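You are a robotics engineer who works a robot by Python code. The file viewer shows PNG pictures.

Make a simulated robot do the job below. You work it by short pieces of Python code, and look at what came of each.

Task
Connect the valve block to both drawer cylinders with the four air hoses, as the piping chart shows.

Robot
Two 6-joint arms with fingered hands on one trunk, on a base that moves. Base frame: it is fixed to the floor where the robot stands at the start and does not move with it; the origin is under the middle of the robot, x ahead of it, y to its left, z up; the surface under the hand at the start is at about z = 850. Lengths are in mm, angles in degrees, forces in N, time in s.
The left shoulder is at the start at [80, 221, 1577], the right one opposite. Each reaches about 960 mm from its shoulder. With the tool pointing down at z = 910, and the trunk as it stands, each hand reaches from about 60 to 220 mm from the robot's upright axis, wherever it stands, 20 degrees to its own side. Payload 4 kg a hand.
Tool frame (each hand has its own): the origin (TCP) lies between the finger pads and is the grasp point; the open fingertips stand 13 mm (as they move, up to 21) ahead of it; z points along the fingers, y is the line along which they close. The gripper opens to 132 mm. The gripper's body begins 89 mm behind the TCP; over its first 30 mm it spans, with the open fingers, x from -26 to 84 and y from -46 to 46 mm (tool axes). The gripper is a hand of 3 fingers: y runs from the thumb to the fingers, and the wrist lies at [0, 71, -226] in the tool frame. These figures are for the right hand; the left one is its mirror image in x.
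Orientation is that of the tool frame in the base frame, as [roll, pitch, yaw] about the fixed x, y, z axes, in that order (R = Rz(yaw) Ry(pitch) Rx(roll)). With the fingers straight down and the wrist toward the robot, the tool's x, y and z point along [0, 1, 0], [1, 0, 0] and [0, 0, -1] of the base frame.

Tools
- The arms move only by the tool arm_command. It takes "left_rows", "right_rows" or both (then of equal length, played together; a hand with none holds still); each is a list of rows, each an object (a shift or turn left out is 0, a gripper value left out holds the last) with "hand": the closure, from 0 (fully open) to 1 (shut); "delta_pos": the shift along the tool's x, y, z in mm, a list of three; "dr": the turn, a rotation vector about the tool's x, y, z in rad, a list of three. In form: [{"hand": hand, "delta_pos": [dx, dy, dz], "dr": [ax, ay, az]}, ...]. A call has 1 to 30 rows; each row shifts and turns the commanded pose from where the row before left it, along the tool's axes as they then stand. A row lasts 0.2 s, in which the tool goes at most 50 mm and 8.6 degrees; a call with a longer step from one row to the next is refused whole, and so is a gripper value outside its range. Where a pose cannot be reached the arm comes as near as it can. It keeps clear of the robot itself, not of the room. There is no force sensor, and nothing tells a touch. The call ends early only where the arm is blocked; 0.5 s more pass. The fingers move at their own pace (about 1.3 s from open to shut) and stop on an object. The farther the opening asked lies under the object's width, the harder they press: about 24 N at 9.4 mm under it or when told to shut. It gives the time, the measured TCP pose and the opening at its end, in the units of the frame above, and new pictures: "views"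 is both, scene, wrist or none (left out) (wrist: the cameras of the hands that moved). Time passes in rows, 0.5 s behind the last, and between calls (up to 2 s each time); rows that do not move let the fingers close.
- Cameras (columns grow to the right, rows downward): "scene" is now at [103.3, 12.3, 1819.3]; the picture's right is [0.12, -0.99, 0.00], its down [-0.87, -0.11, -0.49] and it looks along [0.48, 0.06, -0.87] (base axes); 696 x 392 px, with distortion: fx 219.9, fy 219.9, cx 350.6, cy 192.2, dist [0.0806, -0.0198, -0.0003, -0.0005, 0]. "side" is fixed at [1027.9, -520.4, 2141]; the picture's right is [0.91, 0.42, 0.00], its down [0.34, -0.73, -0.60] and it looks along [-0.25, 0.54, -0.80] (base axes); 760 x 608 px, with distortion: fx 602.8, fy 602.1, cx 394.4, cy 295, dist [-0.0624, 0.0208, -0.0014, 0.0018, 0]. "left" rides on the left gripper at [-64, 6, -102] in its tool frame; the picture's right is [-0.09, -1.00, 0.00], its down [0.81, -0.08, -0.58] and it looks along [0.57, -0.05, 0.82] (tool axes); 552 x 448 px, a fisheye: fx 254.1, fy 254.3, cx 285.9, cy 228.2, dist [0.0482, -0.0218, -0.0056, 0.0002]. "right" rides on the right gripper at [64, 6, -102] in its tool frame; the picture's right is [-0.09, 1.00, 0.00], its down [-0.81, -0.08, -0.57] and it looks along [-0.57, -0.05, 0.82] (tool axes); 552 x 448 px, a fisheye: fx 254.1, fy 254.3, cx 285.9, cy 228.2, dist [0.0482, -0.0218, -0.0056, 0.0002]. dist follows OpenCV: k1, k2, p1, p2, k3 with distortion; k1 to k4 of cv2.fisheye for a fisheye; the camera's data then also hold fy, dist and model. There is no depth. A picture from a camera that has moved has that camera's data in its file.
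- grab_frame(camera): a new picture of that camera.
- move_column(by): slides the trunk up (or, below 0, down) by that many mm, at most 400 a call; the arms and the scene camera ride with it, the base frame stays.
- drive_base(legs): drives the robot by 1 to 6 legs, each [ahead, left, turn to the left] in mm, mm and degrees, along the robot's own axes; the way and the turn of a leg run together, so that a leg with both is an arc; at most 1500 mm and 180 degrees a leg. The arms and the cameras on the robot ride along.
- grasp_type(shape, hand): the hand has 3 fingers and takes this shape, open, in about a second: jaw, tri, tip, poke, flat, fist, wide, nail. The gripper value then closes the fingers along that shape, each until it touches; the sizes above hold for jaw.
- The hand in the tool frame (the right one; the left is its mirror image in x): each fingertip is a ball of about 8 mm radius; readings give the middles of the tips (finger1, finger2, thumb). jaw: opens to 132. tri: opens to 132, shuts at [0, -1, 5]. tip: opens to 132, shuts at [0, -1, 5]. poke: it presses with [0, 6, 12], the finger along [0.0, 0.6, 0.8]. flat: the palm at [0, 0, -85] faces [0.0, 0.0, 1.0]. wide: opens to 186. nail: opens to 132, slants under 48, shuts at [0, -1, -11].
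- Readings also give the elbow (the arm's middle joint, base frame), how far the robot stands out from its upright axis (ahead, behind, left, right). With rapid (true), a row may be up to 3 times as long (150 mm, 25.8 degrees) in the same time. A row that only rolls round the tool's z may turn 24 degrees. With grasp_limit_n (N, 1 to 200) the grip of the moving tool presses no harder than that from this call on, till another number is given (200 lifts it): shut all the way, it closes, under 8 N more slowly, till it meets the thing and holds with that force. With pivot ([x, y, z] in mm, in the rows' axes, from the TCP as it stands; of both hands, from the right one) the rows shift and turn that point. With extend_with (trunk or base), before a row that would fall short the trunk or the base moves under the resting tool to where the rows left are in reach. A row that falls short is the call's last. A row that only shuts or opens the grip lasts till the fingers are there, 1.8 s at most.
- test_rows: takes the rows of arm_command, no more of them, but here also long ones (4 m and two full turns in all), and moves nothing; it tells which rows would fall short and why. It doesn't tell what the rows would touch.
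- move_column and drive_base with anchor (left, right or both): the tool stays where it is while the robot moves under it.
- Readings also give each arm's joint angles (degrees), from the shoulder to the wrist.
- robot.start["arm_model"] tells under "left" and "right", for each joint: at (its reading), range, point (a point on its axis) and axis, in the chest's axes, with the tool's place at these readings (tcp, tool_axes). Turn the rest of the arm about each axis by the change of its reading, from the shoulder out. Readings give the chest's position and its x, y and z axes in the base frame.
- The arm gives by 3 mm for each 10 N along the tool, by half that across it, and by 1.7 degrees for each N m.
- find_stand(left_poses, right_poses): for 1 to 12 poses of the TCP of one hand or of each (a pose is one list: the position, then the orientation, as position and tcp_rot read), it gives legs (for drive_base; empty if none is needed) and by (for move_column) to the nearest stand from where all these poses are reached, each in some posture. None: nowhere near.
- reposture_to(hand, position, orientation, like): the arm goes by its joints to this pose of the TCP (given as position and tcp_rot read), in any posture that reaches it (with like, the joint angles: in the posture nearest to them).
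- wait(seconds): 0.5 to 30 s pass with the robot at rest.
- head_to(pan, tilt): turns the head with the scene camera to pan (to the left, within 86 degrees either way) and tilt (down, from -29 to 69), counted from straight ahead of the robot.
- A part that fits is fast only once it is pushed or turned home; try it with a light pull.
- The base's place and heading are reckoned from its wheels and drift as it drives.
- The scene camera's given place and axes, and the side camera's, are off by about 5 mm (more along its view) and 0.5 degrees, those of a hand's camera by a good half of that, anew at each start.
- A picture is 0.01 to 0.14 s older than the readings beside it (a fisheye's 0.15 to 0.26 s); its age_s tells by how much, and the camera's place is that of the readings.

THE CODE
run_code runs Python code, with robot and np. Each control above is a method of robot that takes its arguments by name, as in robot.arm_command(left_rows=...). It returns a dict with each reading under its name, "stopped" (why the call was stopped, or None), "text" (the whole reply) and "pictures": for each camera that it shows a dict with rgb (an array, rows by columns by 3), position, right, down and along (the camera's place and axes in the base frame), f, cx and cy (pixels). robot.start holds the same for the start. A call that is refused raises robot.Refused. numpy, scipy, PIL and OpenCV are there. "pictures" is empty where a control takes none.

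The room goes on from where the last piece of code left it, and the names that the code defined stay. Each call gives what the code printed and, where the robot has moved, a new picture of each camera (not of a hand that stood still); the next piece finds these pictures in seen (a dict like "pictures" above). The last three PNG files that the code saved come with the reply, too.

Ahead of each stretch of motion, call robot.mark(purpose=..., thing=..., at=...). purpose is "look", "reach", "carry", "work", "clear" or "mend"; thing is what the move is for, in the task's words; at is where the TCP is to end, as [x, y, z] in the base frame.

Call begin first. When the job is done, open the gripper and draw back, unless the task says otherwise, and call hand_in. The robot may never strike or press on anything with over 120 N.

Request:
begin()

```text
The code runs in /workdir/runs/start0.
time_s: 0.0
left_position: [392.5, 805.3, 1205.6]
left_tcp_rot: [-179.8, 0.1, 90.0]
left_gripper_width: 131.7
left_shape: jaw
left_fingertips: [[-11.6, 73.1, 4.8], [11.7, 74.1, 4.6], [0.1, -75.6, 4.3]]
left_joint angles: [56.9, 62.6, 0.0, 33.2, -36.4, -115.2, -67.0]
left_elbow: [270.7, 513.1, 1440.4]
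right_position: [677.7, -80.6, 1106.3]
right_tcp_rot: [-179.9, 0.1, 90.0]
right_gripper_width: 132.1
right_shape: jaw
right_fingertips: [[12.1, 74.1, 5.8], [-11.8, 73.9, 5.0], [0.0, -75.0, 3.8]]
right_joint angles: [-11.7, 65.2, 0.0, 10.7, 8.3, -115.0, 12.5]
right_elbow: [428.7, -148.6, 1453.7]
trunk travel left (down, up): [-829.0, 11.0]
robot x, y, heading: [3.8, 0.1, -0.1]
stands out: [810.0, 290.0, 858.0, 302.0]
chest position: [5.3, 3.6, 1577.0]
chest axes: [[1.0, 0.0, -0.0034], [0.0, 1.0, -0.0021], [0.0034, 0.0021, 1.0]]
head pan, tilt: [7.2, 60.7]
at 0 s; pictures: scene, right, left, side
```

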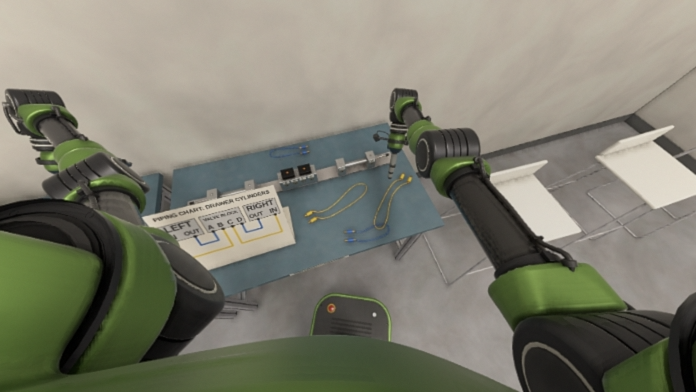

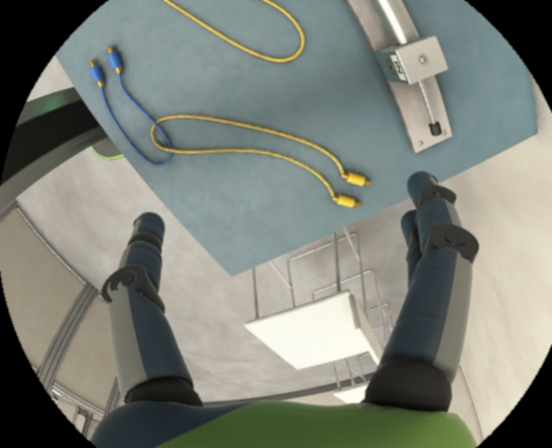

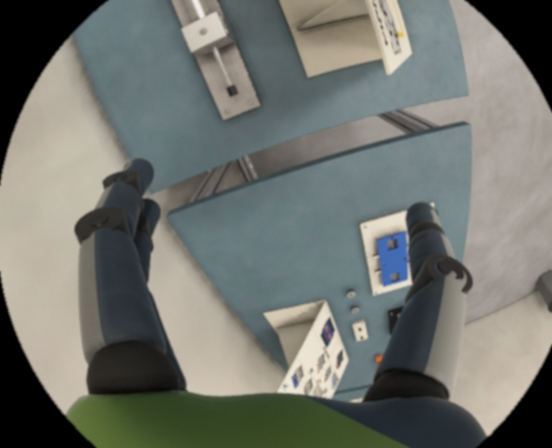

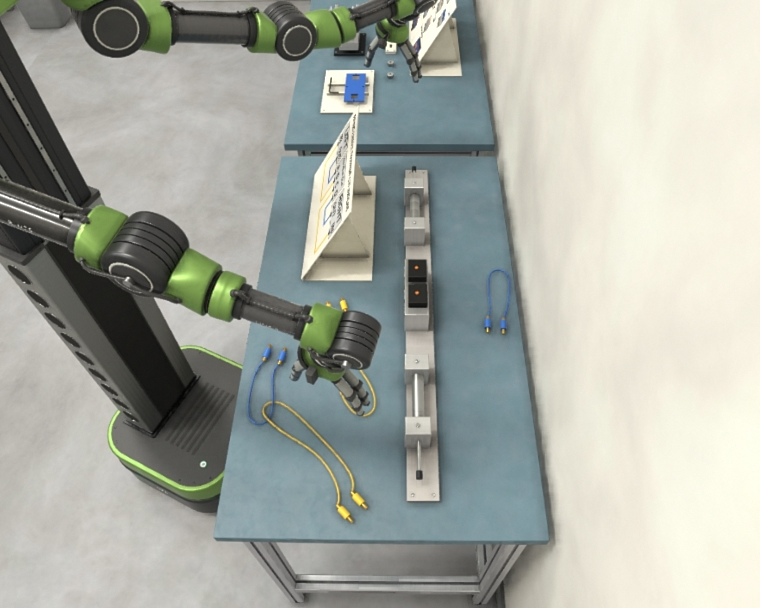

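```python
import numpy as np, cv2, os
from PIL import Image
print(os.getcwd())
st=robot.start
print(st.keys())
for k,v in st.items():
    if k not in('pictures','text'): print(k,v)
for k,p in st['pictures'].items():
    print(k,{a:b for a,b in p.items() if a!='rgb'})
def crop(p,x0,y0,x1,y1,s,name):
    im=Image.fromarray(np.asarray(p['rgb']).astype(np.uint8)).crop((x0,y0,x1,y1)).resize((int((x1-x0)*s),int((y1-y0)*s)),Image.BICUBIC)
    im.save(name)
P=st['pictures']
crop(P['scene'],130,120,450,300,4.5,'a.png')
crop(P['side'],210,100,560,560,3,'b.png')
```

```text
/workdir/runs/start0
dict_keys(['stopped', 'text', 'time_s', 'left_position', 'left_tcp_rot', 'left_gripper_width', 'left_shape', 'left_fingertips', 'left_joint angles', 'left_elbow', 'right_position', 'right_tcp_rot', 'right_gripper_width', 'right_shape', 'right_fingertips', 'right_joint angles', 'right_elbow', 'trunk travel left (down, up)', 'robot x, y, heading', 'stands out', 'chest position', 'chest axes', 'head pan, tilt', 'pictures', 'arm_model'])
stopped None
time_s 0.0
left_position [392.5, 805.3, 1205.6]
left_tcp_rot [-179.8, 0.1, 90.0]
left_gripper_width 131.7
left_shape jaw
left_fingertips [[-11.6, 73.1, 4.8], [11.7, 74.1, 4.6], [0.1, -75.6, 4.3]]
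left_joint angles [56.9, 62.6, 0.0, 33.2, -36.4, -115.2, -67.0]
left_elbow [270.7, 513.1, 1440.4]
right_position [677.7, -80.6, 1106.3]
right_tcp_rot [-179.9, 0.1, 90.0]
right_gripper_width 132.1
right_shape jaw
right_fingertips [[12.1, 74.1, 5.8], [-11.8, 73.9, 5.0], [0.0, -75.0, 3.8]]
right_joint angles [-11.7, 65.2, 0.0, 10.7, 8.3, -115.0, 12.5]
right_elbow [428.7, -148.6, 1453.7]
trunk travel left (down, up) [-829.0, 11.0]
robot x, y, heading [3.8, 0.1, -0.1]
stands out [810.0, 290.0, 858.0, 302.0]
chest position [5.3, 3.6, 1577.0]
chest axes [[1.0, 0.0, -0.0034], [0.0, 1.0, -0.0021], [0.0034, 0.0021, 1.0]]
head pan, tilt [7.2, 60.7]
arm_model {'left': {'at': [56.87, 62.58, 0.0, 33.19, -36.41, -115.17, -67.02], 'range': [[-107.0, 107.0], [-66.0, 124.0], [0.0, 0.0], [2.0, 147.0], [-164.0, 164.0], [-115.0, 115.0], [-172.0, 172.0]], 'point': [[74.2, 217.2, 104.5], [74.6, 217.5, 0.9], [129.4, 301.2, -50.6], [266.5, 511.2, -136.8], [328.2, 605.6, -163.2], [454.6, 799.3, -138.9], [409.9, 799.5, -192.8]], 'axis': [[-0.0034, -0.0021, 1.0], [0.8374, -0.5465, 0.0017], [0.0, 0.0, 0.0], [0.8374, -0.5465, 0.0017], [-0.5434, -0.833, -0.1042], [0.7086, -0.3886, -0.5889], [0.6384, -0.0022, 0.7697]], 'slides': [False, False, False, False, False, False, False], 'tcp': [385.2, 800.0, -364.9], 'tool_axes': [[-0.0001, 1.0, 0.0029], [1.0, 0.0001, 0.0057], [0.0057, 0.0029, -1.0]]}, 'right': {'at': [-11.68, 65.21, 0.0, 10.74, 8.28, -115.02, 12.49], 'range': [[-107.0, 107.0], [-66.0, 124.0], [0.0, 0.0], [2.0, 147.0], [-164.0, 164.0], [-115.0, 115.0], [-172.0, 172.0]], 'point': [[74.3, -224.4, 103.5], [74.6, -224.2, -0.1], [174.8, -203.4, -46.9], [424.0, -151.8, -121.5], [519.1, -132.1, -184.5], [740.3, -86.3, -240.2], [695.6, -86.1, -294.0]], 'axis': [[0.0034, 0.0021, -1.0], [0.2024, -0.9793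, -0.0014], [0.0, 0.0, 0.0], [0.2024, -0.9793, -0.0014], [0.9508, 0.1968, -0.2392], [0.1665, -0.9759, -0.1413], [-0.6389, 0.0024, -0.7693]], 'slides': [False, False, False, False, False, False, False], 'tcp': [670.7, -85.6, -466.1], 'tool_axes': [[-0.0001, 1.0, 0.0032], [1.0, 0.0001, 0.0051], [0.0051, 0.0032, -1.0]]}}
scene {'position': array([ 103.3,   12.3, 1819.3]), 'right': array([ 0.1247, -0.9922,  0.0017]), 'down': array([-0.8668, -0.1098, -0.4865]), 'along': array([ 0.4829,  0.0592, -0.8737]), 'f': 219.9, 'cx': 350.6, 'cy': 192.2, 'fy': 219.9, 'dist': array([ 0.0806, -0.0198, -0.0003, -0.0005,  0.    ]), 'model': 'radial', 'age_s': 0.031}
right {'position': array([ 683.6,  -16.1, 1207.7]), 'right': array([ 0.9957, -0.0926, -0.0019]), 'down': array([-0.0746, -0.8138,  0.5764]), 'along': array([-0.055 , -0.5737, -0.8171]), 'f': 254.1, 'cx': 285.9, 'cy': 228.2, 'fy': 254.3, 'dist': array([ 0.0482, -0.0218, -0.0056,  0.0002]), 'model': 'fisheye', 'age_s': 0.238}
left {'position': array([ 398.9,  741.8, 1306.8]), 'right': array([-0.9955, -0.0947,  0.0029]), 'down': array([-0.0758,  0.8154,  0.5739]), 'along': array([-0.0567,  0.5711, -0.8189]), 'f': 254.1, 'cx': 285.9, 'cy': 228.2, 'fy': 254.3, 'dist': array([ 0.0482, -0.0218, -0.0056,  0.0002]), 'model': 'fisheye', 'age_s': 0.203}
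side {'position': array([1027.9, -520.4, 2141. ]), 'right': array([0.9064, 0.4223, 0.    ]), 'down': array([ 0.3378, -0.7251, -0.6001]), 'along': array([-0.2535,  0.544 , -0.7999]), 'f': 602.8, 'cx': 394.4, 'cy': 295.0, 'fy': 602.1, 'dist': array([-0.0624,  0.0208, -0.0014,  0.0018,  0.    ]), 'model': 'radial', 'age_s': 0.048}
at 0 s; pictures: a.png, b.png
```

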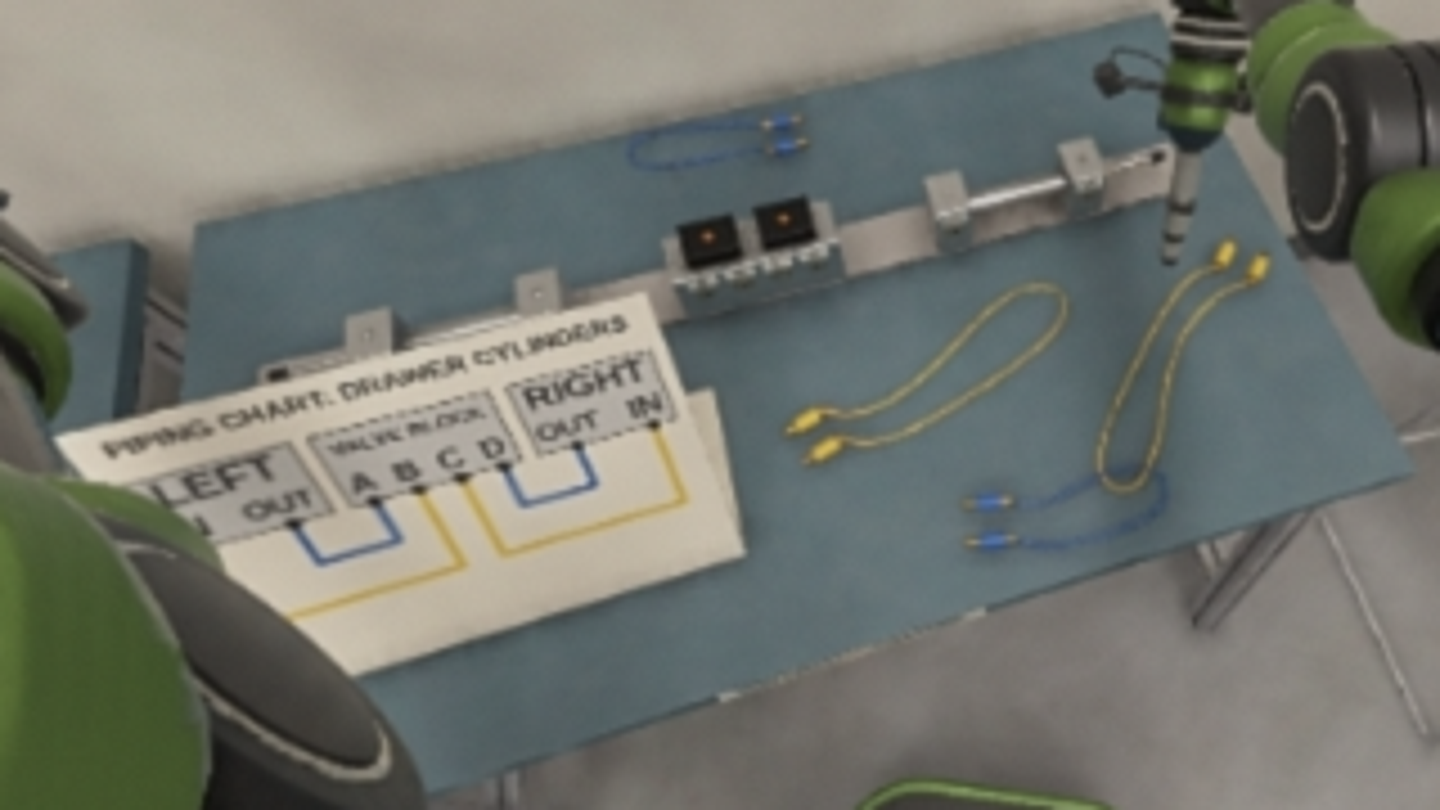

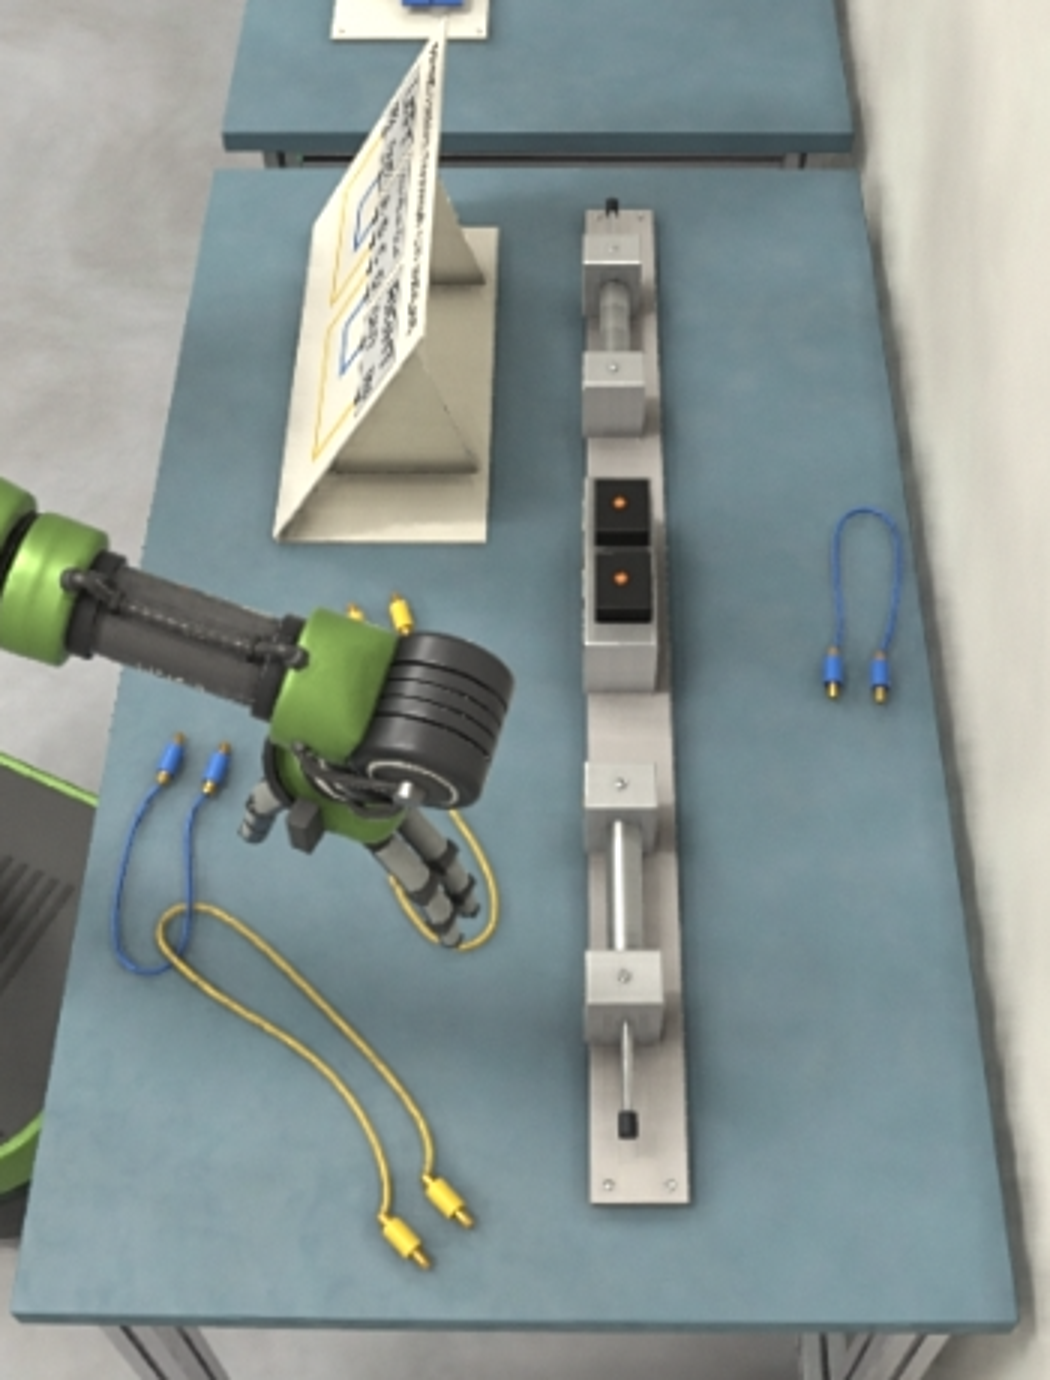

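```python
from scipy.spatial.transform import Rotation as Rot
np.set_printoptions(precision=1,suppress=True,linewidth=160)
def Kof(p): return np.array([[p['f'],0,p['cx']],[0,p.get('fy',p['f']),p['cy']],[0,0,1.]])
def Rof(p):
    M=np.array([p['right'],p['down'],p['along']],float).T
    U,_,Vt=np.linalg.svd(M); return U@Vt
def ray(p,uv):
    uv=np.array(uv,float).reshape(-1,1,2)
    if p['model']=='fisheye':
        x=(uv[:,0,0]-p['cx'])/p['f']; y=(uv[:,0,1]-p['cy'])/p['fy']
        td=np.hypot(x,y); k=p['dist']; t=td.copy()
        for i in range(20):
            f=t*(1+k[0]*t**2+k[1]*t**4+k[2]*t**6+k[3]*t**8)-td
            df=1+3*k[0]*t**2+5*k[1]*t**4+7*k[2]*t**6+9*k[3]*t**8
            t=t-f/df
        s=np.sin(t)/np.maximum(td,1e-9)
        d=np.stack([x*s,y*s,np.cos(t)],1)
    else:
        n=cv2.undistortPointsIter(uv,Kof(p),np.array(p['dist'],float),None,None,(3,100,1e-9))[:,0]
        d=np.c_[n,np.ones(len(n))]; d/=np.linalg.norm(d,axis=1)[:,None]
    return np.squeeze(d@Rof(p).T)
def proj(p,X):
    X=np.array(X,float).reshape(-1,3); c=(X-p['position'])@Rof(p)
    if p['model']=='fisheye':
        r=np.hypot(c[:,0],c[:,1]); t=np.arctan2(r,c[:,2]); k=p['dist']
        td=t*(1+k[0]*t**2+k[1]*t**4+k[2]*t**6+k[3]*t**8); s=td/np.maximum(r,1e-9)
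        return np.squeeze(np.stack([p['cx']+p['f']*c[:,0]*s,p['cy']+p['fy']*c[:,1]*s],1))
    x=c[:,0]/c[:,2];y=c[:,1]/c[:,2];k1,k2,p1,p2,k3=p['dist'];r2=x*x+y*y
    g=1+k1*r2+k2*r2**2+k3*r2**3
    return np.squeeze(np.stack([p['cx']+p['f']*(x*g+2*p1*x*y+p2*(r2+2*x*x)),p['cy']+p['fy']*(y*g+p1*(r2+2*y*y)+2*p2*x*y)],1))
def onz(p,uv,z):
    d=np.atleast_2d(ray(p,uv)); t=(z-p['position'][2])/d[:,2]
    return np.squeeze(p['position']+d*t[:,None])
def tri(obs):
    A=np.zeros((3,3));b=np.zeros(3)
    for p,uv in obs:
        d=ray(p,uv);M=np.eye(3)-np.outer(d,d);w=1
        A+=M;b+=M@p['position']
    X=np.linalg.solve(A,b)
    return X,[np.round(proj(p,X)-uv,1) for p,uv in obs]
from PIL import ImageDraw
def zoom(p,x0,y0,x1,y1,s,name=None,pts=None,step=10):
    # pixel centres at integer coordinates
    rgb=np.asarray(p['rgb']).astype(np.uint8)
    W=int((x1-x0)*s);H=int((y1-y0)*s)
    M=np.array([[1/s,0,x0],[0,1/s,y0]],float)
    im=Image.fromarray(cv2.warpAffine(rgb,M,(W,H),flags=cv2.INTER_CUBIC|cv2.WARP_INVERSE_MAP))
    d=ImageDraw.Draw(im)
    for x in range(int(np.ceil(x0/step))*step,int(x1),step):
        d.line([((x-x0)*s,0),((x-x0)*s,8)],fill=(255,0,0)); d.text(((x-x0)*s+2,8),str(x),fill=(255,0,0))
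    for y in range(int(np.ceil(y0/step))*step,int(y1),step):
        d.line([(0,(y-y0)*s),(8,(y-y0)*s)],fill=(255,0,0)); d.text((10,(y-y0)*s-5),str(y),fill=(255,0,0))
    if pts is not None:
        for u,v in np.atleast_2d(pts):
            a,b=(u-x0)*s,(v-y0)*s
            d.ellipse([a-2,b-2,a+2,b+2],fill=(255,0,255))
    if name: im.save(name)
    return im
P0=P
def sc(x,y): return np.array([130+x/4.5-.5,120+y/4.5-.5])
def sd(x,y): return np.array([210+x/3-.5,100+y/3-.5])
S,D=P['scene'],P['side']
pairs={'orangeL':(sc(708,237),sd(620,502)),'orangeR':(sc(785,219),sd(621,578)),
'Lout top':(sc(538,293),sd(613,367)),'Lin top':(sc(369,333),sd(613,248)),'Rout top':(sc(946,191),sd(621,783)),'Rin top':(sc(1082,159),sd(624,976)),
'tab fr':(sc(1413,472),sd(14,1313)),'tab br':(sc(1160,12),sd(1016,1322)),'tab bl':(sc(198,224),sd(860,172)),
'chart top r':(sc(645,292),sd(424,343)),'chart top l':(sc(55,436),sd(436,36)),'chart bot r':(sc(745,553),sd(274,538)),'chart base rb':(sc(714,390),sd(486,541)),
'b1a':(sc(783,122),sd(880,668)),'b1b':(sc(787,146),sd(833,665)),
'b2a':(sc(990,502),sd(217,767)),'b2b':(sc(991,542),sd(171,760)),
'y2a':(sc(1225,253),sd(446,1198)),'y2b':(sc(1259,267),sd(403,1238)),'y1a':(sc(807,419),sd(400,615))}
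for k,(a,b) in pairs.items(): print(k,*tri([(S,a),(D,b)]))
zoom(P['right'],300,0,480,220,6,'a.png')
zoom(P['scene'],270,150,390,200,12,'b.png')
zoom(P['left'],150,0,430,130,5,'c.png')
```

```text
orangeL [660.5 392.  944.6] [array([-1. , -0.8]), array([-1.4,  1.8])]
orangeR [693.9 317.2 944.7] [array([-1.1, -0.8]), array([-1.6,  1.9])]
Lout top [582.8 555.5 922. ] [array([-1. , -0.7]), array([-1.1,  1.6])]
Lin top [517.2 704.5 919.8] [array([-1.2, -0.7]), array([-0.9,  1.6])]
Rout top [768.4 152.8 921.7] [array([-0.6, -0.5]), array([-1.1,  1.2])]
Rin top [835.1   5.4 919. ] [array([-0.7, -0.5]), array([-1.4,  1.3])]
tab fr [ 535.1 -374.1  828.2] [array([-0.6, -0.3]), array([-1.2,  0.7])]
tab br [1177.   -81.1  826.9] [array([-0.5, -0.4]), array([-1.3,  1.4])]
tab bl [ 675.  1025.5  826.1] [array([-1.2, -0.7]), array([-0.8,  1.6])]
chart top r [ 499.6  360.5 1099.7] [array([-0.8, -0.6]), array([-0.9,  1.2])]
chart top l [ 319.6  738.7 1097.2] [array([2. , 0.8]), array([ 0.8, -1.9])]
chart bot r [359.1 297.5 844.2] [array([-1. , -0.7]), array([-1.4,  1.3])]
chart base rb [533.9 379.8 836.2] [array([-1.2, -0.8]), array([-1.6,  1.9])]
b1a [908.4 389.3 845.3] [array([-1.3, -1. ]), array([-2. ,  2.7])]
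b1b [870.5 375.3 846. ] [array([-1.2, -1. ]), array([-2. ,  2.5])]
b2a [440.   63.1 847.9] [array([-1.1, -0.8]), array([-2. ,  1.5])]
b2b [399.7  55.8 843.3] [array([-0.9, -0.6]), array([-1.6,  1.1])]
y2a [ 777.  -174.1  843.7] [array([-0.5, -0.3]), array([-1.2,  1. ])]
y2b [ 762.2 -213.   843.8] [array([-0.6, -0.4]), array([-1.3,  1. ])]
y1a [506.5 267.2 848.1] [array([-0.8, -0.6]), array([-1.3,  1.3])]
at 0 s; pictures: a.png, b.png, c.png
```

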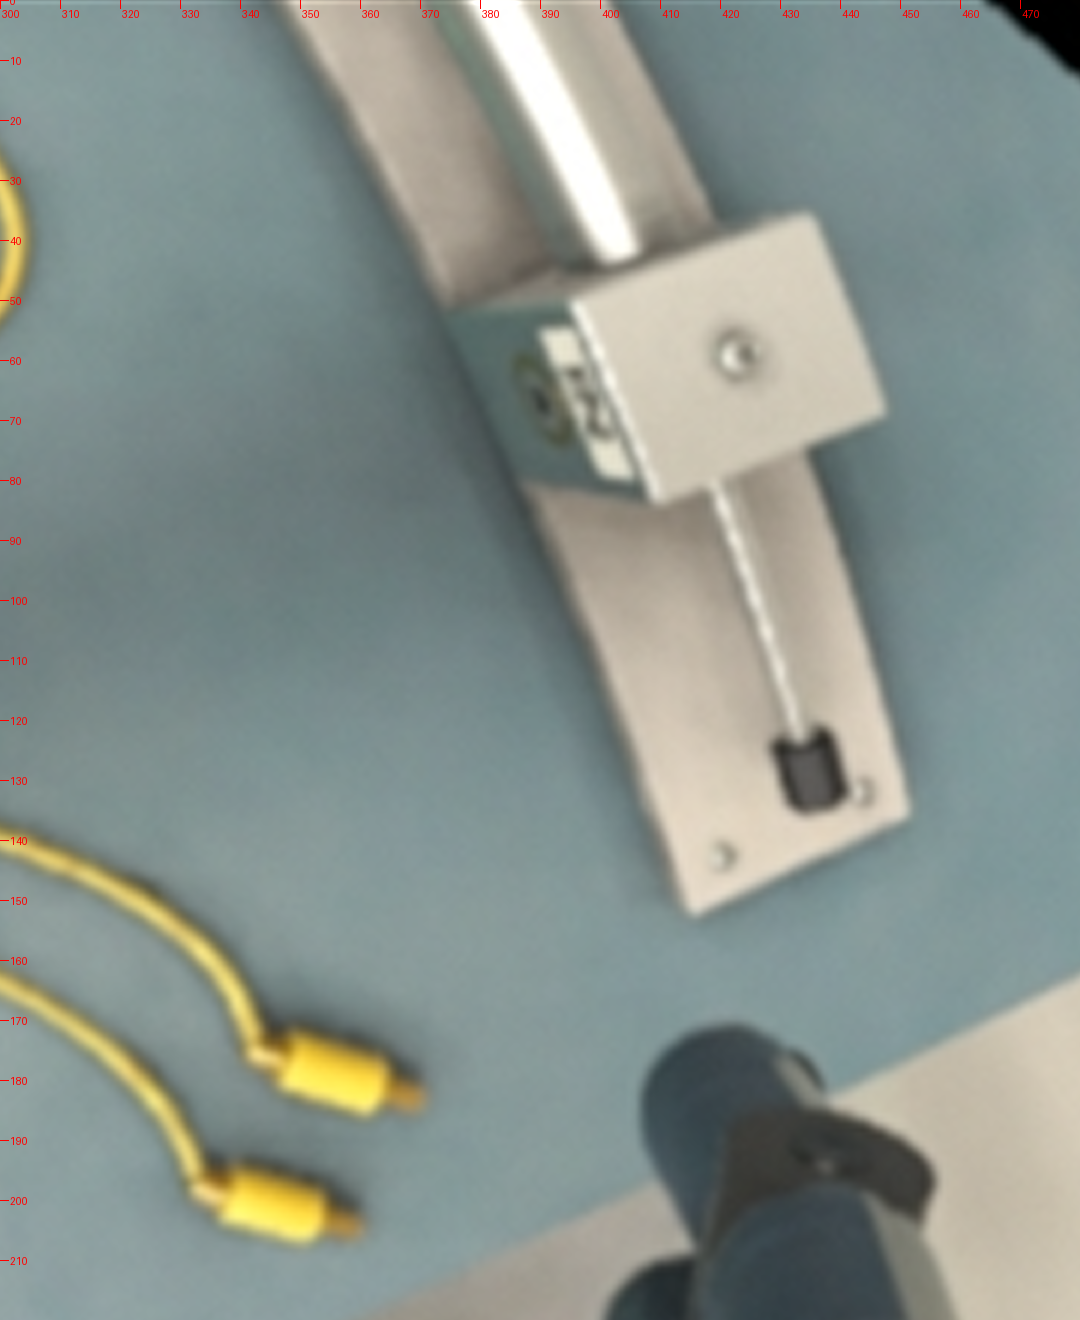

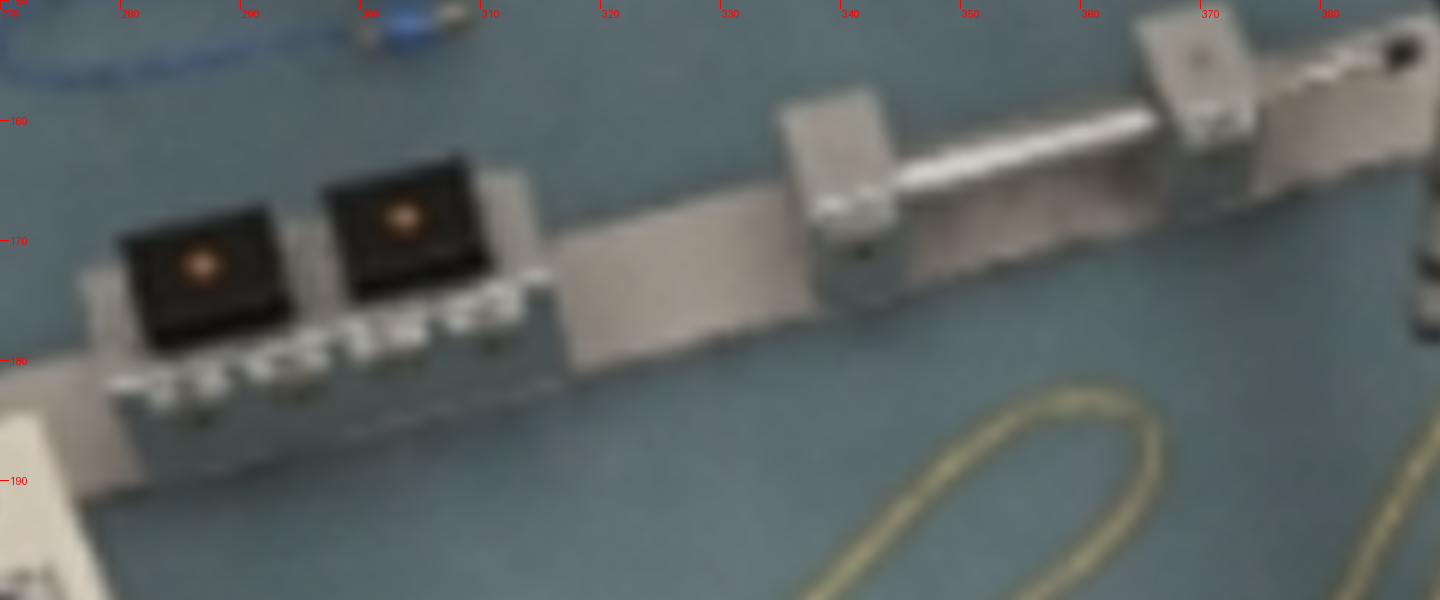

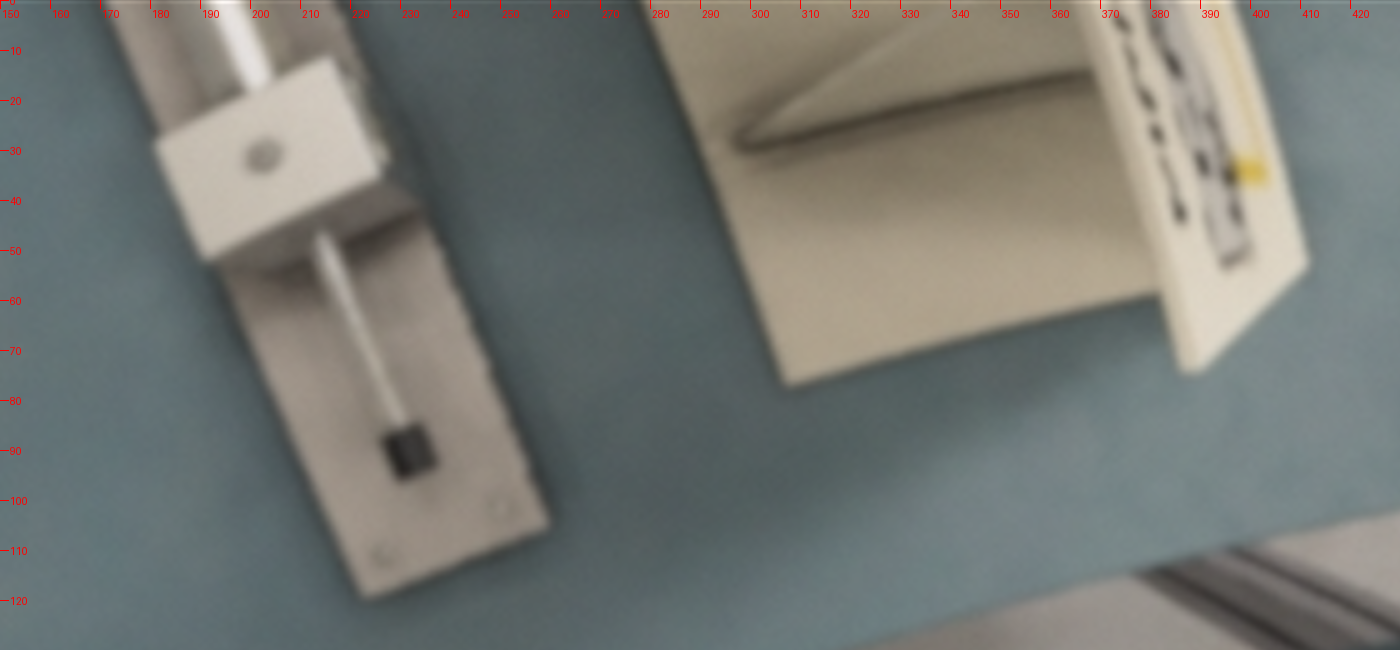

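```python
zoom(P['side'],60,330,570,608,3,'a.png',step=20)
zoom(P['scene'],180,200,480,350,5,'b.png',step=20)
zoom(P['side'],180,200,450,440,5,'c.png',step=20)
```

```text
at 0 s; pictures: a.png, b.png, c.png
```

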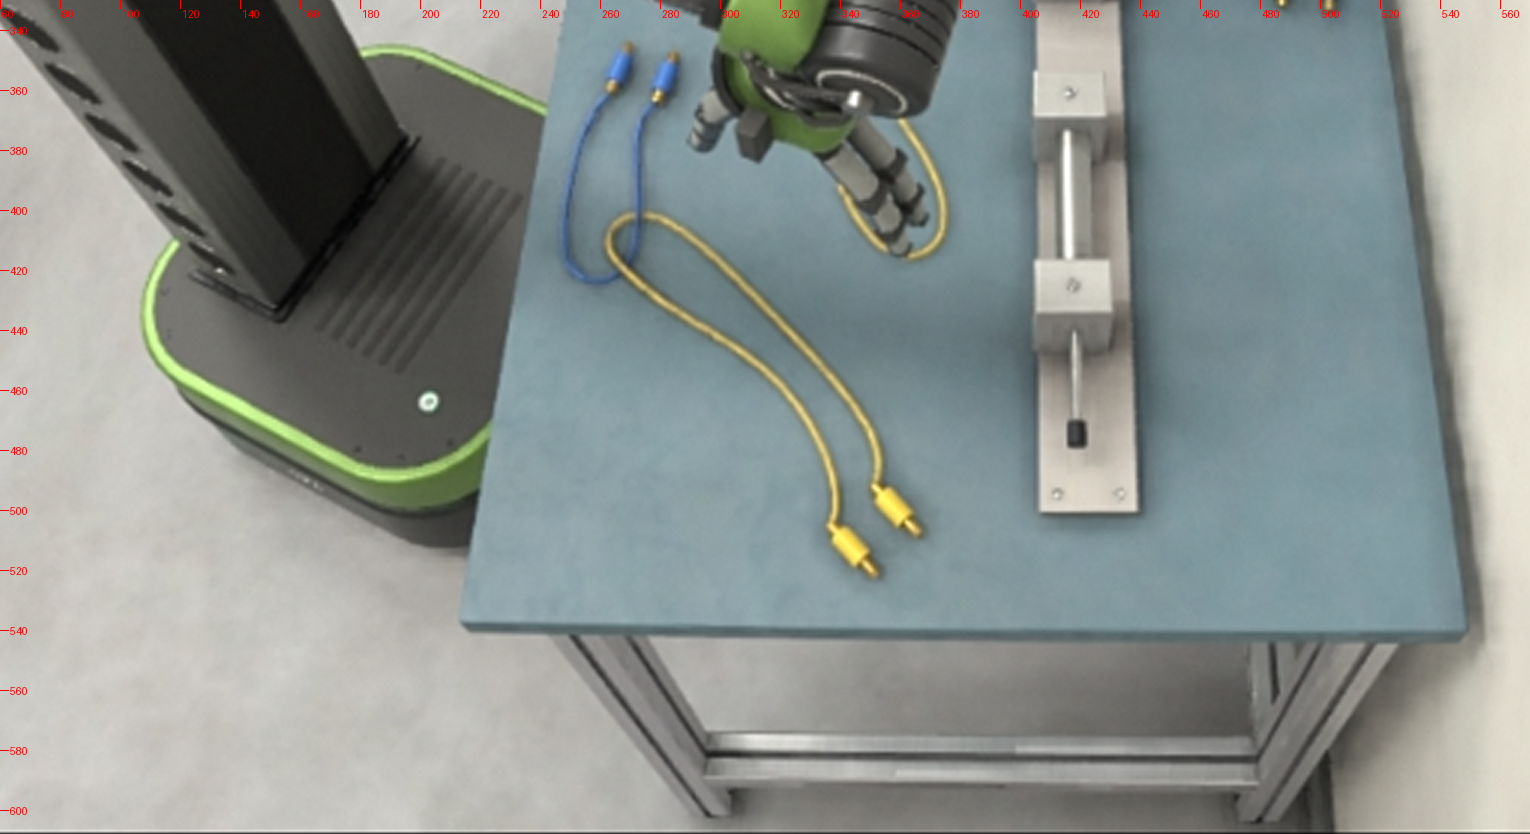

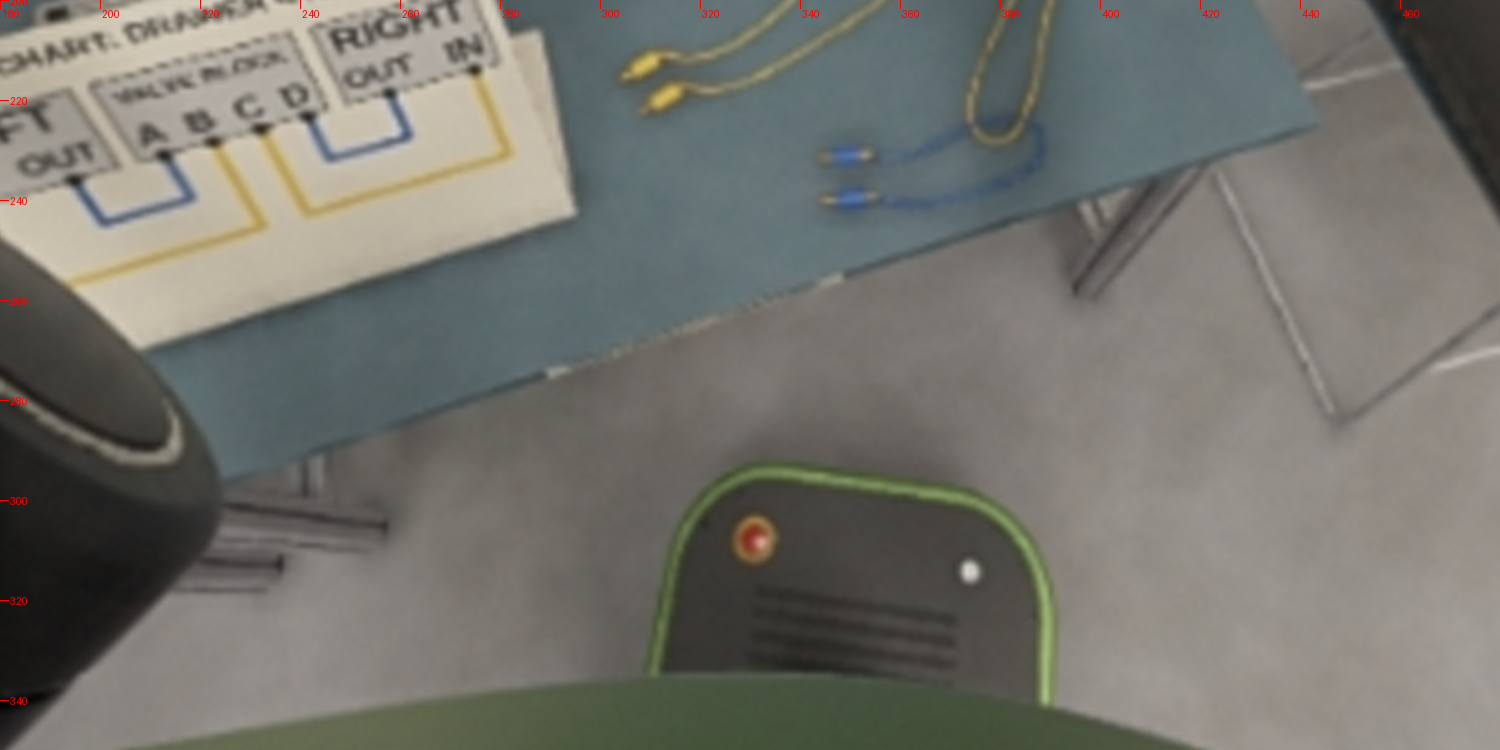

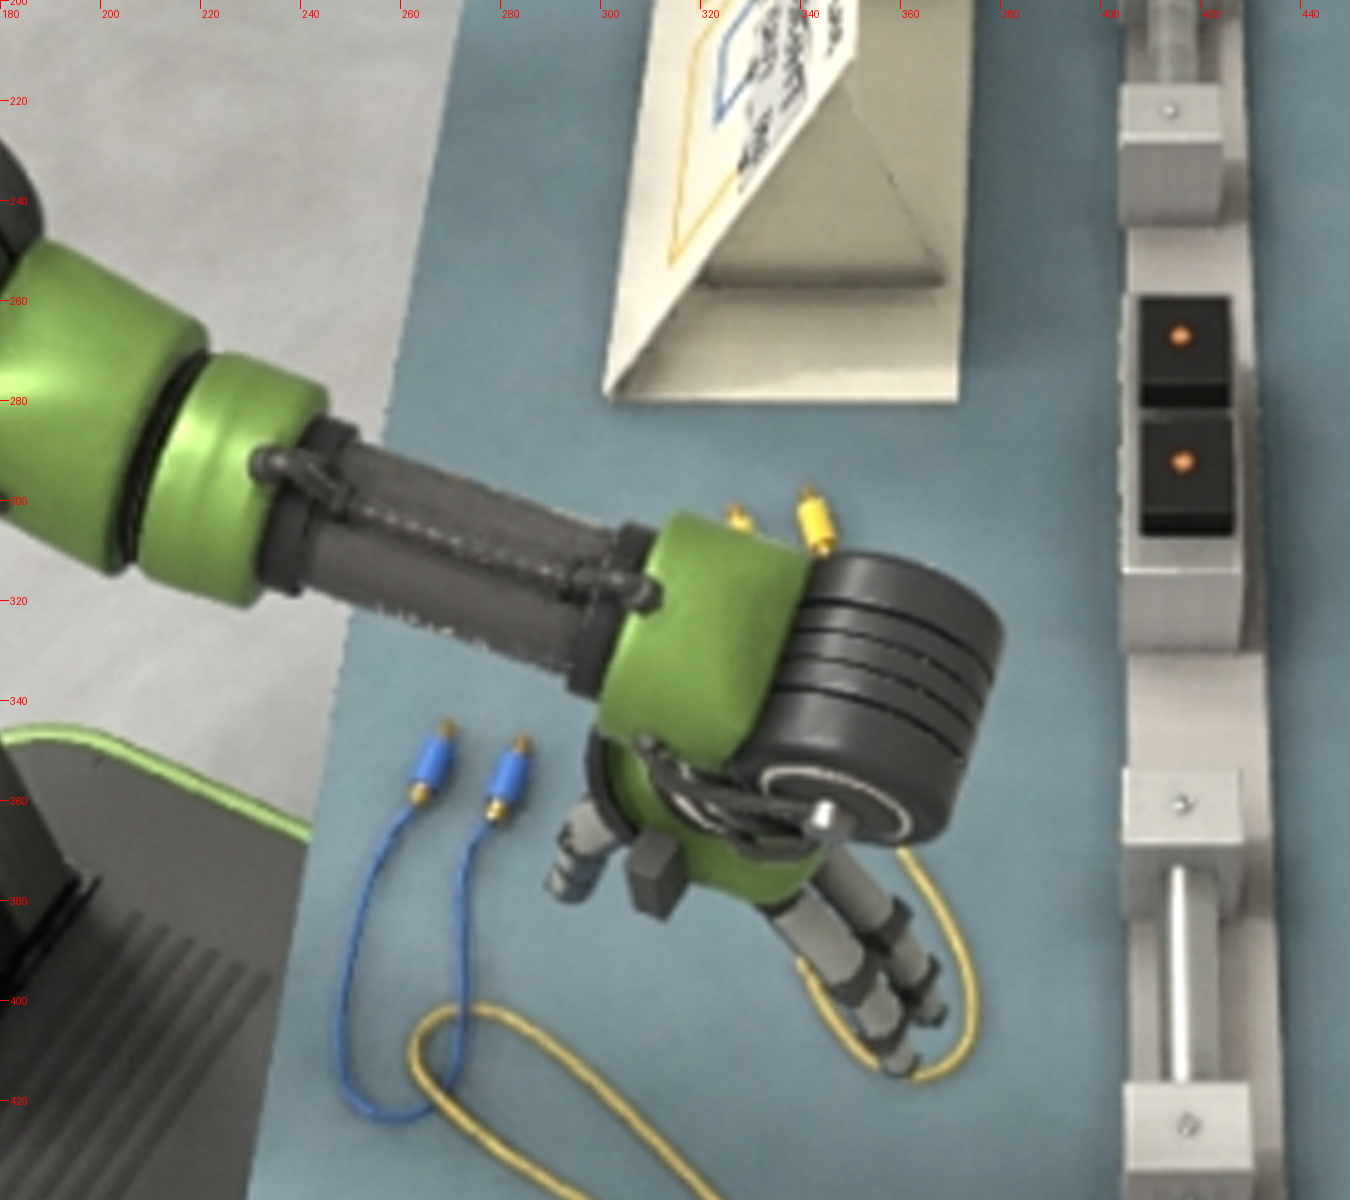

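```python
from scipy.optimize import least_squares
AM=st['arm_model']
JI=[0,1,3,4,5,6]
def rv(a,t): return Rot.from_rotvec(np.array(a)/np.linalg.norm(a)*t).as_matrix()
def _rot(a,t):
    K=np.array([[0,-a[2],a[1]],[a[2],0,-a[0]],[-a[1],a[0],0]]); return np.eye(3)+np.sin(t)*K+(1-np.cos(t))*K@K
MOD={}
for h in('left','right'):
    m=AM[h]
    T=np.array(m['tool_axes']).T; U,_,Vt=np.linalg.svd(T)
    MOD[h]=dict(at=np.array(m['at'])[JI],pt=np.array(m['point'])[JI],ax=np.array([np.array(m['axis'][i])/np.linalg.norm(m['axis'][i]) for i in JI]),rg=np.array(m['range'])[JI],tcp=np.array(m['tcp']),T=U@Vt)
def fk(h,q):
    m=MOD[h];R=np.eye(3);t=np.zeros(3);pts=[];axs=[]
    for i in range(6):
        pts.append(R@m['pt'][i]+t);axs.append(R@m['ax'][i])
        Ri=_rot(m['ax'][i],np.radians(q[i]-m['at'][i]))
        t=R@(m['pt'][i]-Ri@m['pt'][i])+t;R=R@Ri
    return R@m['tcp']+t,R@m['T'],np.array(pts),np.array(axs)
def ik(h,pos,R,q0,it=40):
    m=MOD[h];q=np.array(q0,float)
    for k in range(it):
        p,Rr,pts,axs=fk(h,q)
        e=np.r_[pos-p,200*Rot.from_matrix(R@Rr.T).as_rotvec()]
        if np.linalg.norm(e)<0.05: break
        J=np.r_[np.cross(axs,p-pts).T,200*axs.T]
        dq=np.degrees(np.linalg.solve(J.T@J+25*np.eye(6),J.T@e))
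        n=np.abs(dq).max()
        if n>20: dq*=20/n
        q=np.clip(q+dq,m['rg'][:,0],m['rg'][:,1])
    return q,np.linalg.norm(e)
for h in MOD:
    p,R,pts,axs=fk(h,MOD[h]['at']); print(h,np.linalg.norm(pts[2]-pts[1]),np.linalg.norm(pts[4]-pts[2]), (pts[4]-p)@R, axs[5]@R*100)
TH=np.radians(24.45)
U_=np.array([np.cos(TH),np.sin(TH),0]);V_=np.array([-np.sin(TH),np.cos(TH),0]);Z_=np.array([0,0,1.])
TB=np.array([U_,V_,Z_]).T
def t2b(x): return np.array(x,float)@TB.T
def b2t(x): return np.array(x,float)@TB
def gripR(h,ang,cam='rear',tilt=0,roll=0):
    # ang: nose direction in the bench frame (deg from +u toward +v); returns tool axes in bench frame
    n=np.array([np.cos(np.radians(ang)),np.sin(np.radians(ang)),0])
    s=(-1 if h=='right' else 1)*(1 if cam=='rear' else -1)
    x=s*n;z=-Z_;y=np.cross(z,x);R=np.array([x,y,z]).T
    return rv(n,np.radians(roll))@rv(np.cross(n,Z_),np.radians(tilt))@R if (tilt or roll) else R
def solve(h,pos,R,stand,seeds=None):
    ub,vb,hd,zc=stand
    Rc=rv(Z_,np.radians(hd)) if hd else np.eye(3); c=np.array([ub,vb,zc])
    out=[]
    for s in (seeds or [[0,60,60,j5,j6,j7] for j5,j6 in((90,-70),(-90,-70),(90,70),(-90,70),(0,-90),(0,60)) for j7 in(-100,0,100)]):
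        q,e=ik(h,(np.array(pos)-c)@Rc,Rc.T@R,s)
        if e<0.5 and not any(np.abs(q-o).max()<2 for o in out): out.append(q)
    return out
def armpts(h,q,stand):
    ub,vb,hd,zc=stand
    Rc=rv(Z_,np.radians(hd)) if hd else np.eye(3); c=np.array([ub,vb,zc])
    p,R,pts,axs=fk(h,q); return pts@Rc.T+c,axs@Rc.T
tg={'A':(704,102,890),'D':(704,-18,890),'Rout':(704,-179,890),'Rin':(704,-341,890),'Lout':(704,264,890),'Lin':(704,427,890)}
for stand in [(150,40,0,1560),(220,40,0,1560)]:
  print(stand)
  for h in('right','left'):
    for k,p in tg.items():
        print(h,k,solve(h,p,gripR(h,0),stand))
    for k,p,a in[('b1',(947,-19,850),-90),('b2',(426,-125,850),80),('y1',(571,33,850),105),('y2',(635,-480,850),-50)]:
        print(h,k,solve(h,p,gripR(h,a),stand))
```

```text
left 376.8906870698718 344.0750354210546 [  -0.1   70.7 -225.6] [ -0.   64.3 -76.6]
right 376.9085830808314 344.1302515037002 [   0.    70.8 -225.5] [  0.  -64.3  76.6]
(150, 40, 0, 1560)
right A []
right D [array([-26.3,  29.6,  42.9, -35.3, -92.5, -59. ]), array([-26.3,  29.6,  42.9, 144.7,  92.5, 121. ])]
right Rout [array([ -8.9,  18.5,  60.5, -39.6, -87.4, -76.2]), array([ -8.9,  18.5,  60.4, 140.4,  87.4, 103.8])]
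right Rin [array([ 10.3,  18.9,  60. , -41.1, -75. , -90.7]), array([ 10.3,  18.9,  59.9, 138.9,  75. ,  89.3])]
right Lout []
right Lin []
right b1 []
right b2 [array([ -28.4,  -31.6,  102.9,  -35.2,  -43.9, -121.8]), array([-28.5, -31.6, 102.9, 144.8,  43.9,  58.2])]
right y1 [array([ -35.6,   -3.7,   81.6,  -19.9,  -41.7, -148.8]), array([-35.6,  -3.7,  81.6, 160.1,  41.7,  31.2])]
right y2 [array([ 28.5,  35.3,  25.3, -37.6, -80.3, -55.3]), array([ 28.5,  35.3,  25.3, 142.4,  80.3, 124.7])]
left A [array([-25.4,  28.6,  44.6, -35.4, -92.5, -60. ]), array([-25.4,  28.6,  44.6, 144.7,  92.5, 119.9])]
left D []
left Rout []
left Rin []
left Lout [array([ -7.8,  18.3,  60.7, -39.5, -86.6, -77.1]), array([ -7.8,  18.3,  60.7, 140.5,  86.6, 102.9])]
left Lin [array([ 11.6,  19.4,  59. , -40.9, -73.8, -91.4]), array([ 11.6,  19.4,  59. , 139.1,  73.9,  88.6])]
left b1 []
left b2 [array([ -55.8,   20.7,   50.2,   28.1, -100. ,   43.3]), array([ -55.7,   20.7,   50.2, -151.9,  100. , -136.7])]
left y1 [array([ -26.6,   17.2,   55.2,   26.2, -103.2,   40.6]), array([ -26.6,   17.3,   55.2, -153.8,  103.3, -139.4])]
left y2 []
(220, 40, 0, 1560)
right A [array([-41.1,  32. ,  38.7, -29.3, -98.6, -46.1]), array([-41.1,  32. ,  38.7, 150.7,  98.6, 133.9])]
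right D [array([ -30.1,   16.2,   63.9,  -34.5, -100.8,  -60.3]), array([-30.1,  16.2,  63.8, 145.5, 100.8, 119.7])]
right Rout [array([-10.4,   6.4,  77. , -39.3, -91.7, -77.9]), array([-10.4,   6.4,  76.9, 140.7,  91.7, 102.1])]
right Rin [array([ 12. ,   6.7,  76.6, -40.3, -77.3, -95. ]), array([ 12. ,   6.7,  76.5, 139.7,  77.3,  85. ])]
right Lout []
right Lin []
right b1 []
right b2 [array([-49.6, -39.1, 105.9, -43.7, -53.2, -97.6]), array([-49.6, -39.1, 105.9, 136.3,  53.2,  82.4])]
right y1 [array([ -43.8,  -11.9,   89.4,  -26.1,  -44.6, -137.9]), array([-43.8, -11.9,  89.4, 153.9,  44.5,  42.1])]
right y2 [array([ 32.6,  18. ,  54.2, -38.1, -87.2, -65.5]), array([ 32.6,  18. ,  54.2, 141.9,  87.2, 114.5])]
left A [array([ -29.1,   15.4,   65. ,  -34.6, -100.4,  -61.2]), array([-29.1,  15.4,  65. , 145.4, 100.4, 118.8])]
left D [array([-40.4,  30.2,  41.9, -29.6, -99.3, -47.4]), array([-40.4,  30.3,  41.9, 150.5,  99.3, 132.6])]
left Rout []
left Rin []
left Lout [array([ -9.1,   6.1,  77.1, -39.3, -90.7, -78.9]), array([ -9.1,   6.1,  77.2, 140.7,  90.8, 101.1])]
left Lin [array([ 13.5,   7.2,  75.7, -40. , -76.1, -96. ]), array([ 13.5,   7.2,  75.8, 140. ,  76.1,  84. ])]
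left b1 []
left b2 [array([-63.3,  13.4,  60.8,  31.7, -99.4,  51.4]), array([ -63.3,   13.5,   60.8, -148.3,   99.4, -128.7])]
left y1 [array([ -31.1,    6. ,   70.4,   28.8, -104.8,   46.4]), array([ -31.1,    6. ,   70.4, -151.2,  104.8, -133.6])]
left y2 []
at 0 s; pictures: none, as the robot has not moved
```

```python
def chart_pts():
    out=[]
    for v in np.arange(121,545,10):
        for s in np.linspace(0,1,27): out.append([450+154*s,v,842+260*s])
    return np.array(out)
CH=chart_pts()
def segd(P_,a,b):
    d=b-a;t=np.clip((P_-a)@d/(d@d),0,1);return np.linalg.norm(P_-a-t[:,None]*d,axis=1).min()
def clear(h,q,stand):
    pts,axs=armpts(h,q,stand)
    w=pts[4];f=w-pts[3];f/=np.linalg.norm(f)
    return dict(fore=round(segd(CH,pts[3],w)),wr=round(segd(CH,w-45*axs[4],w+45*axs[4])),fl=round(segd(CH,w,pts[5])),slope=round(np.degrees(np.arcsin(-f[2]))))
sd0=[[0,30,60,-30,-90,-60]]
for ub in(150,200,250):
  for zc in(1580,1500,1400,1300):
    stand=(ub,40,0,zc);print(stand)
    for k,p,R in[('Lout',(690,264,890),gripR('left',0)),('Lin',(690,427,890),gripR('left',0)),('A',(690,102,890),gripR('left',0)),('b1',(947,-19,850),gripR('left',-90))]:
        for q in solve('left',p,R,stand,sd0+[[-20,60,20,0,-50,-170],[-20,60,20,0,-50,170]]): print('   ',k,q,clear('left',q,stand))
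```

```text
(150, 40, 0, 1580)
    Lout [ -8.   16.9  59.2 -39.6 -84.5 -75.1] {'fore': 34, 'wr': 76, 'fl': 86, 'slope': 14}
    Lin [ 11.9  18.1  57.4 -41.5 -71.5 -89.7] {'fore': 35, 'wr': 86, 'fl': 86, 'slope': 14}
    A [-26.1  27.6  42.5 -35.1 -90.4 -57.8] {'fore': 67, 'wr': 125, 'fl': 105, 'slope': 20}
(150, 40, 0, 1500)
    Lout [ -8.   13.7  77.3 -39.7 -96.1 -84.7] {'fore': 12, 'wr': 83, 'fl': 86, 'slope': -1}
    Lin [ 11.9  14.7  76.  -39.2 -83.  -99.8] {'fore': 13, 'wr': 87, 'fl': 86, 'slope': -1}
    A [ -26.1   22.2   65.2  -36.4 -104.4  -67.9] {'fore': 47, 'wr': 123, 'fl': 105, 'slope': 2}
(150, 40, 0, 1400)
    Lout [  -7.9   14.6   92.9  -42.  -108.5  -95.7] {'fore': 4, 'wr': 87, 'fl': 86, 'slope': -18}
    Lin [  11.9   15.5   91.6  -39.1  -95.8 -110.1] {'fore': 5, 'wr': 81, 'fl': 86, 'slope': -17}
(150, 40, 0, 1300)
    Lin [  12.    20.3  102.1  -41.2 -107.5 -120.2] {'fore': 2, 'wr': 74, 'fl': 86, 'slope': -33}
(200, 40, 0, 1580)
    Lout [ -8.9   8.   71.3 -39.3 -87.6 -76.5] {'fore': 30, 'wr': 77, 'fl': 86, 'slope': 10}
    Lin [ 13.3   9.1  69.9 -40.7 -73.2 -93.2] {'fore': 30, 'wr': 87, 'fl': 86, 'slope': 11}
    A [-28.8  17.6  58.3 -34.4 -96.5 -58.9] {'fore': 56, 'wr': 125, 'fl': 105, 'slope': 14}
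(200, 40, 0, 1500)
    Lout [ -8.9   5.8  87.7 -39.8 -98.5 -85.5] {'fore': 9, 'wr': 84, 'fl': 86, 'slope': -4}
    Lin [  13.3    6.8   86.4  -38.9  -84.1 -102.4] {'fore': 10, 'wr': 86, 'fl': 86, 'slope': -3}
    A [ -28.7   14.3   76.6  -36.4 -108.8  -67.9] {'fore': 39, 'wr': 123, 'fl': 105, 'slope': -1}
(200, 40, 0, 1400)
    Lout [  -8.9    7.2  102.7  -42.7 -110.9  -96.7] {'fore': 3, 'wr': 87, 'fl': 86, 'slope': -20}
    Lin [  13.3    8.2  101.4  -39.   -96.9 -112.7] {'fore': 3, 'wr': 80, 'fl': 86, 'slope': -20}
(200, 40, 0, 1300)
    Lin [  13.4   13.8  111.8  -41.4 -109.2 -123.3] {'fore': 2, 'wr': 72, 'fl': 86, 'slope': -36}
    b1 [ -24.7   51.9   40.3  -18.7  -56.4 -149.9] {'fore': 83, 'wr': 306, 'fl': 307, 'slope': -2}
(250, 40, 0, 1580)
    Lout [-10.1  -0.   80.9 -39.1 -89.6 -76.6] {'fore': 27, 'wr': 77, 'fl': 86, 'slope': 9}
    Lin [ 15.1   1.1  79.6 -40.3 -73.4 -95.7] {'fore': 28, 'wr': 87, 'fl': 86, 'slope': 9}
    A [ -32.     9.7   69.3  -33.5 -100.9  -58. ] {'fore': 47, 'wr': 125, 'fl': 105, 'slope': 11}
(250, 40, 0, 1500)
    Lout [ -10.1   -1.9   96.5  -39.9 -100.2  -85.3] {'fore': 7, 'wr': 84, 'fl': 86, 'slope': -5}
    Lin [  15.1   -0.7   95.2  -38.6  -84.  -104.6] {'fore': 7, 'wr': 85, 'fl': 86, 'slope': -5}
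    A [ -31.9    7.3   85.9  -36.  -112.5  -66.5] {'fore': 31, 'wr': 123, 'fl': 105, 'slope': -3}
(250, 40, 0, 1400)
    Lout [ -10.1   -0.1  111.3  -43.1 -112.6  -96.8] {'fore': 2, 'wr': 87, 'fl': 86, 'slope': -21}
    Lin [  15.1    1.   110.   -38.6  -97.  -115. ] {'fore': 3, 'wr': 78, 'fl': 86, 'slope': -21}
    b1 [ -26.7   42.3   41.5  -22.2  -49.3 -143.9] {'fore': 75, 'wr': 307, 'fl': 307, 'slope': 6}
(250, 40, 0, 1300)
    Lin [  15.1    7.2  120.7  -41.3 -110.  -126.1] {'fore': 5, 'wr': 70, 'fl': 86, 'slope': -38}
    b1 [ -26.7   40.8   60.9  -18.2  -66.1 -151.2] {'fore': 104, 'wr': 306, 'fl': 307, 'slope': -12}
at 0 s; pictures: none, as the robot has not moved
```

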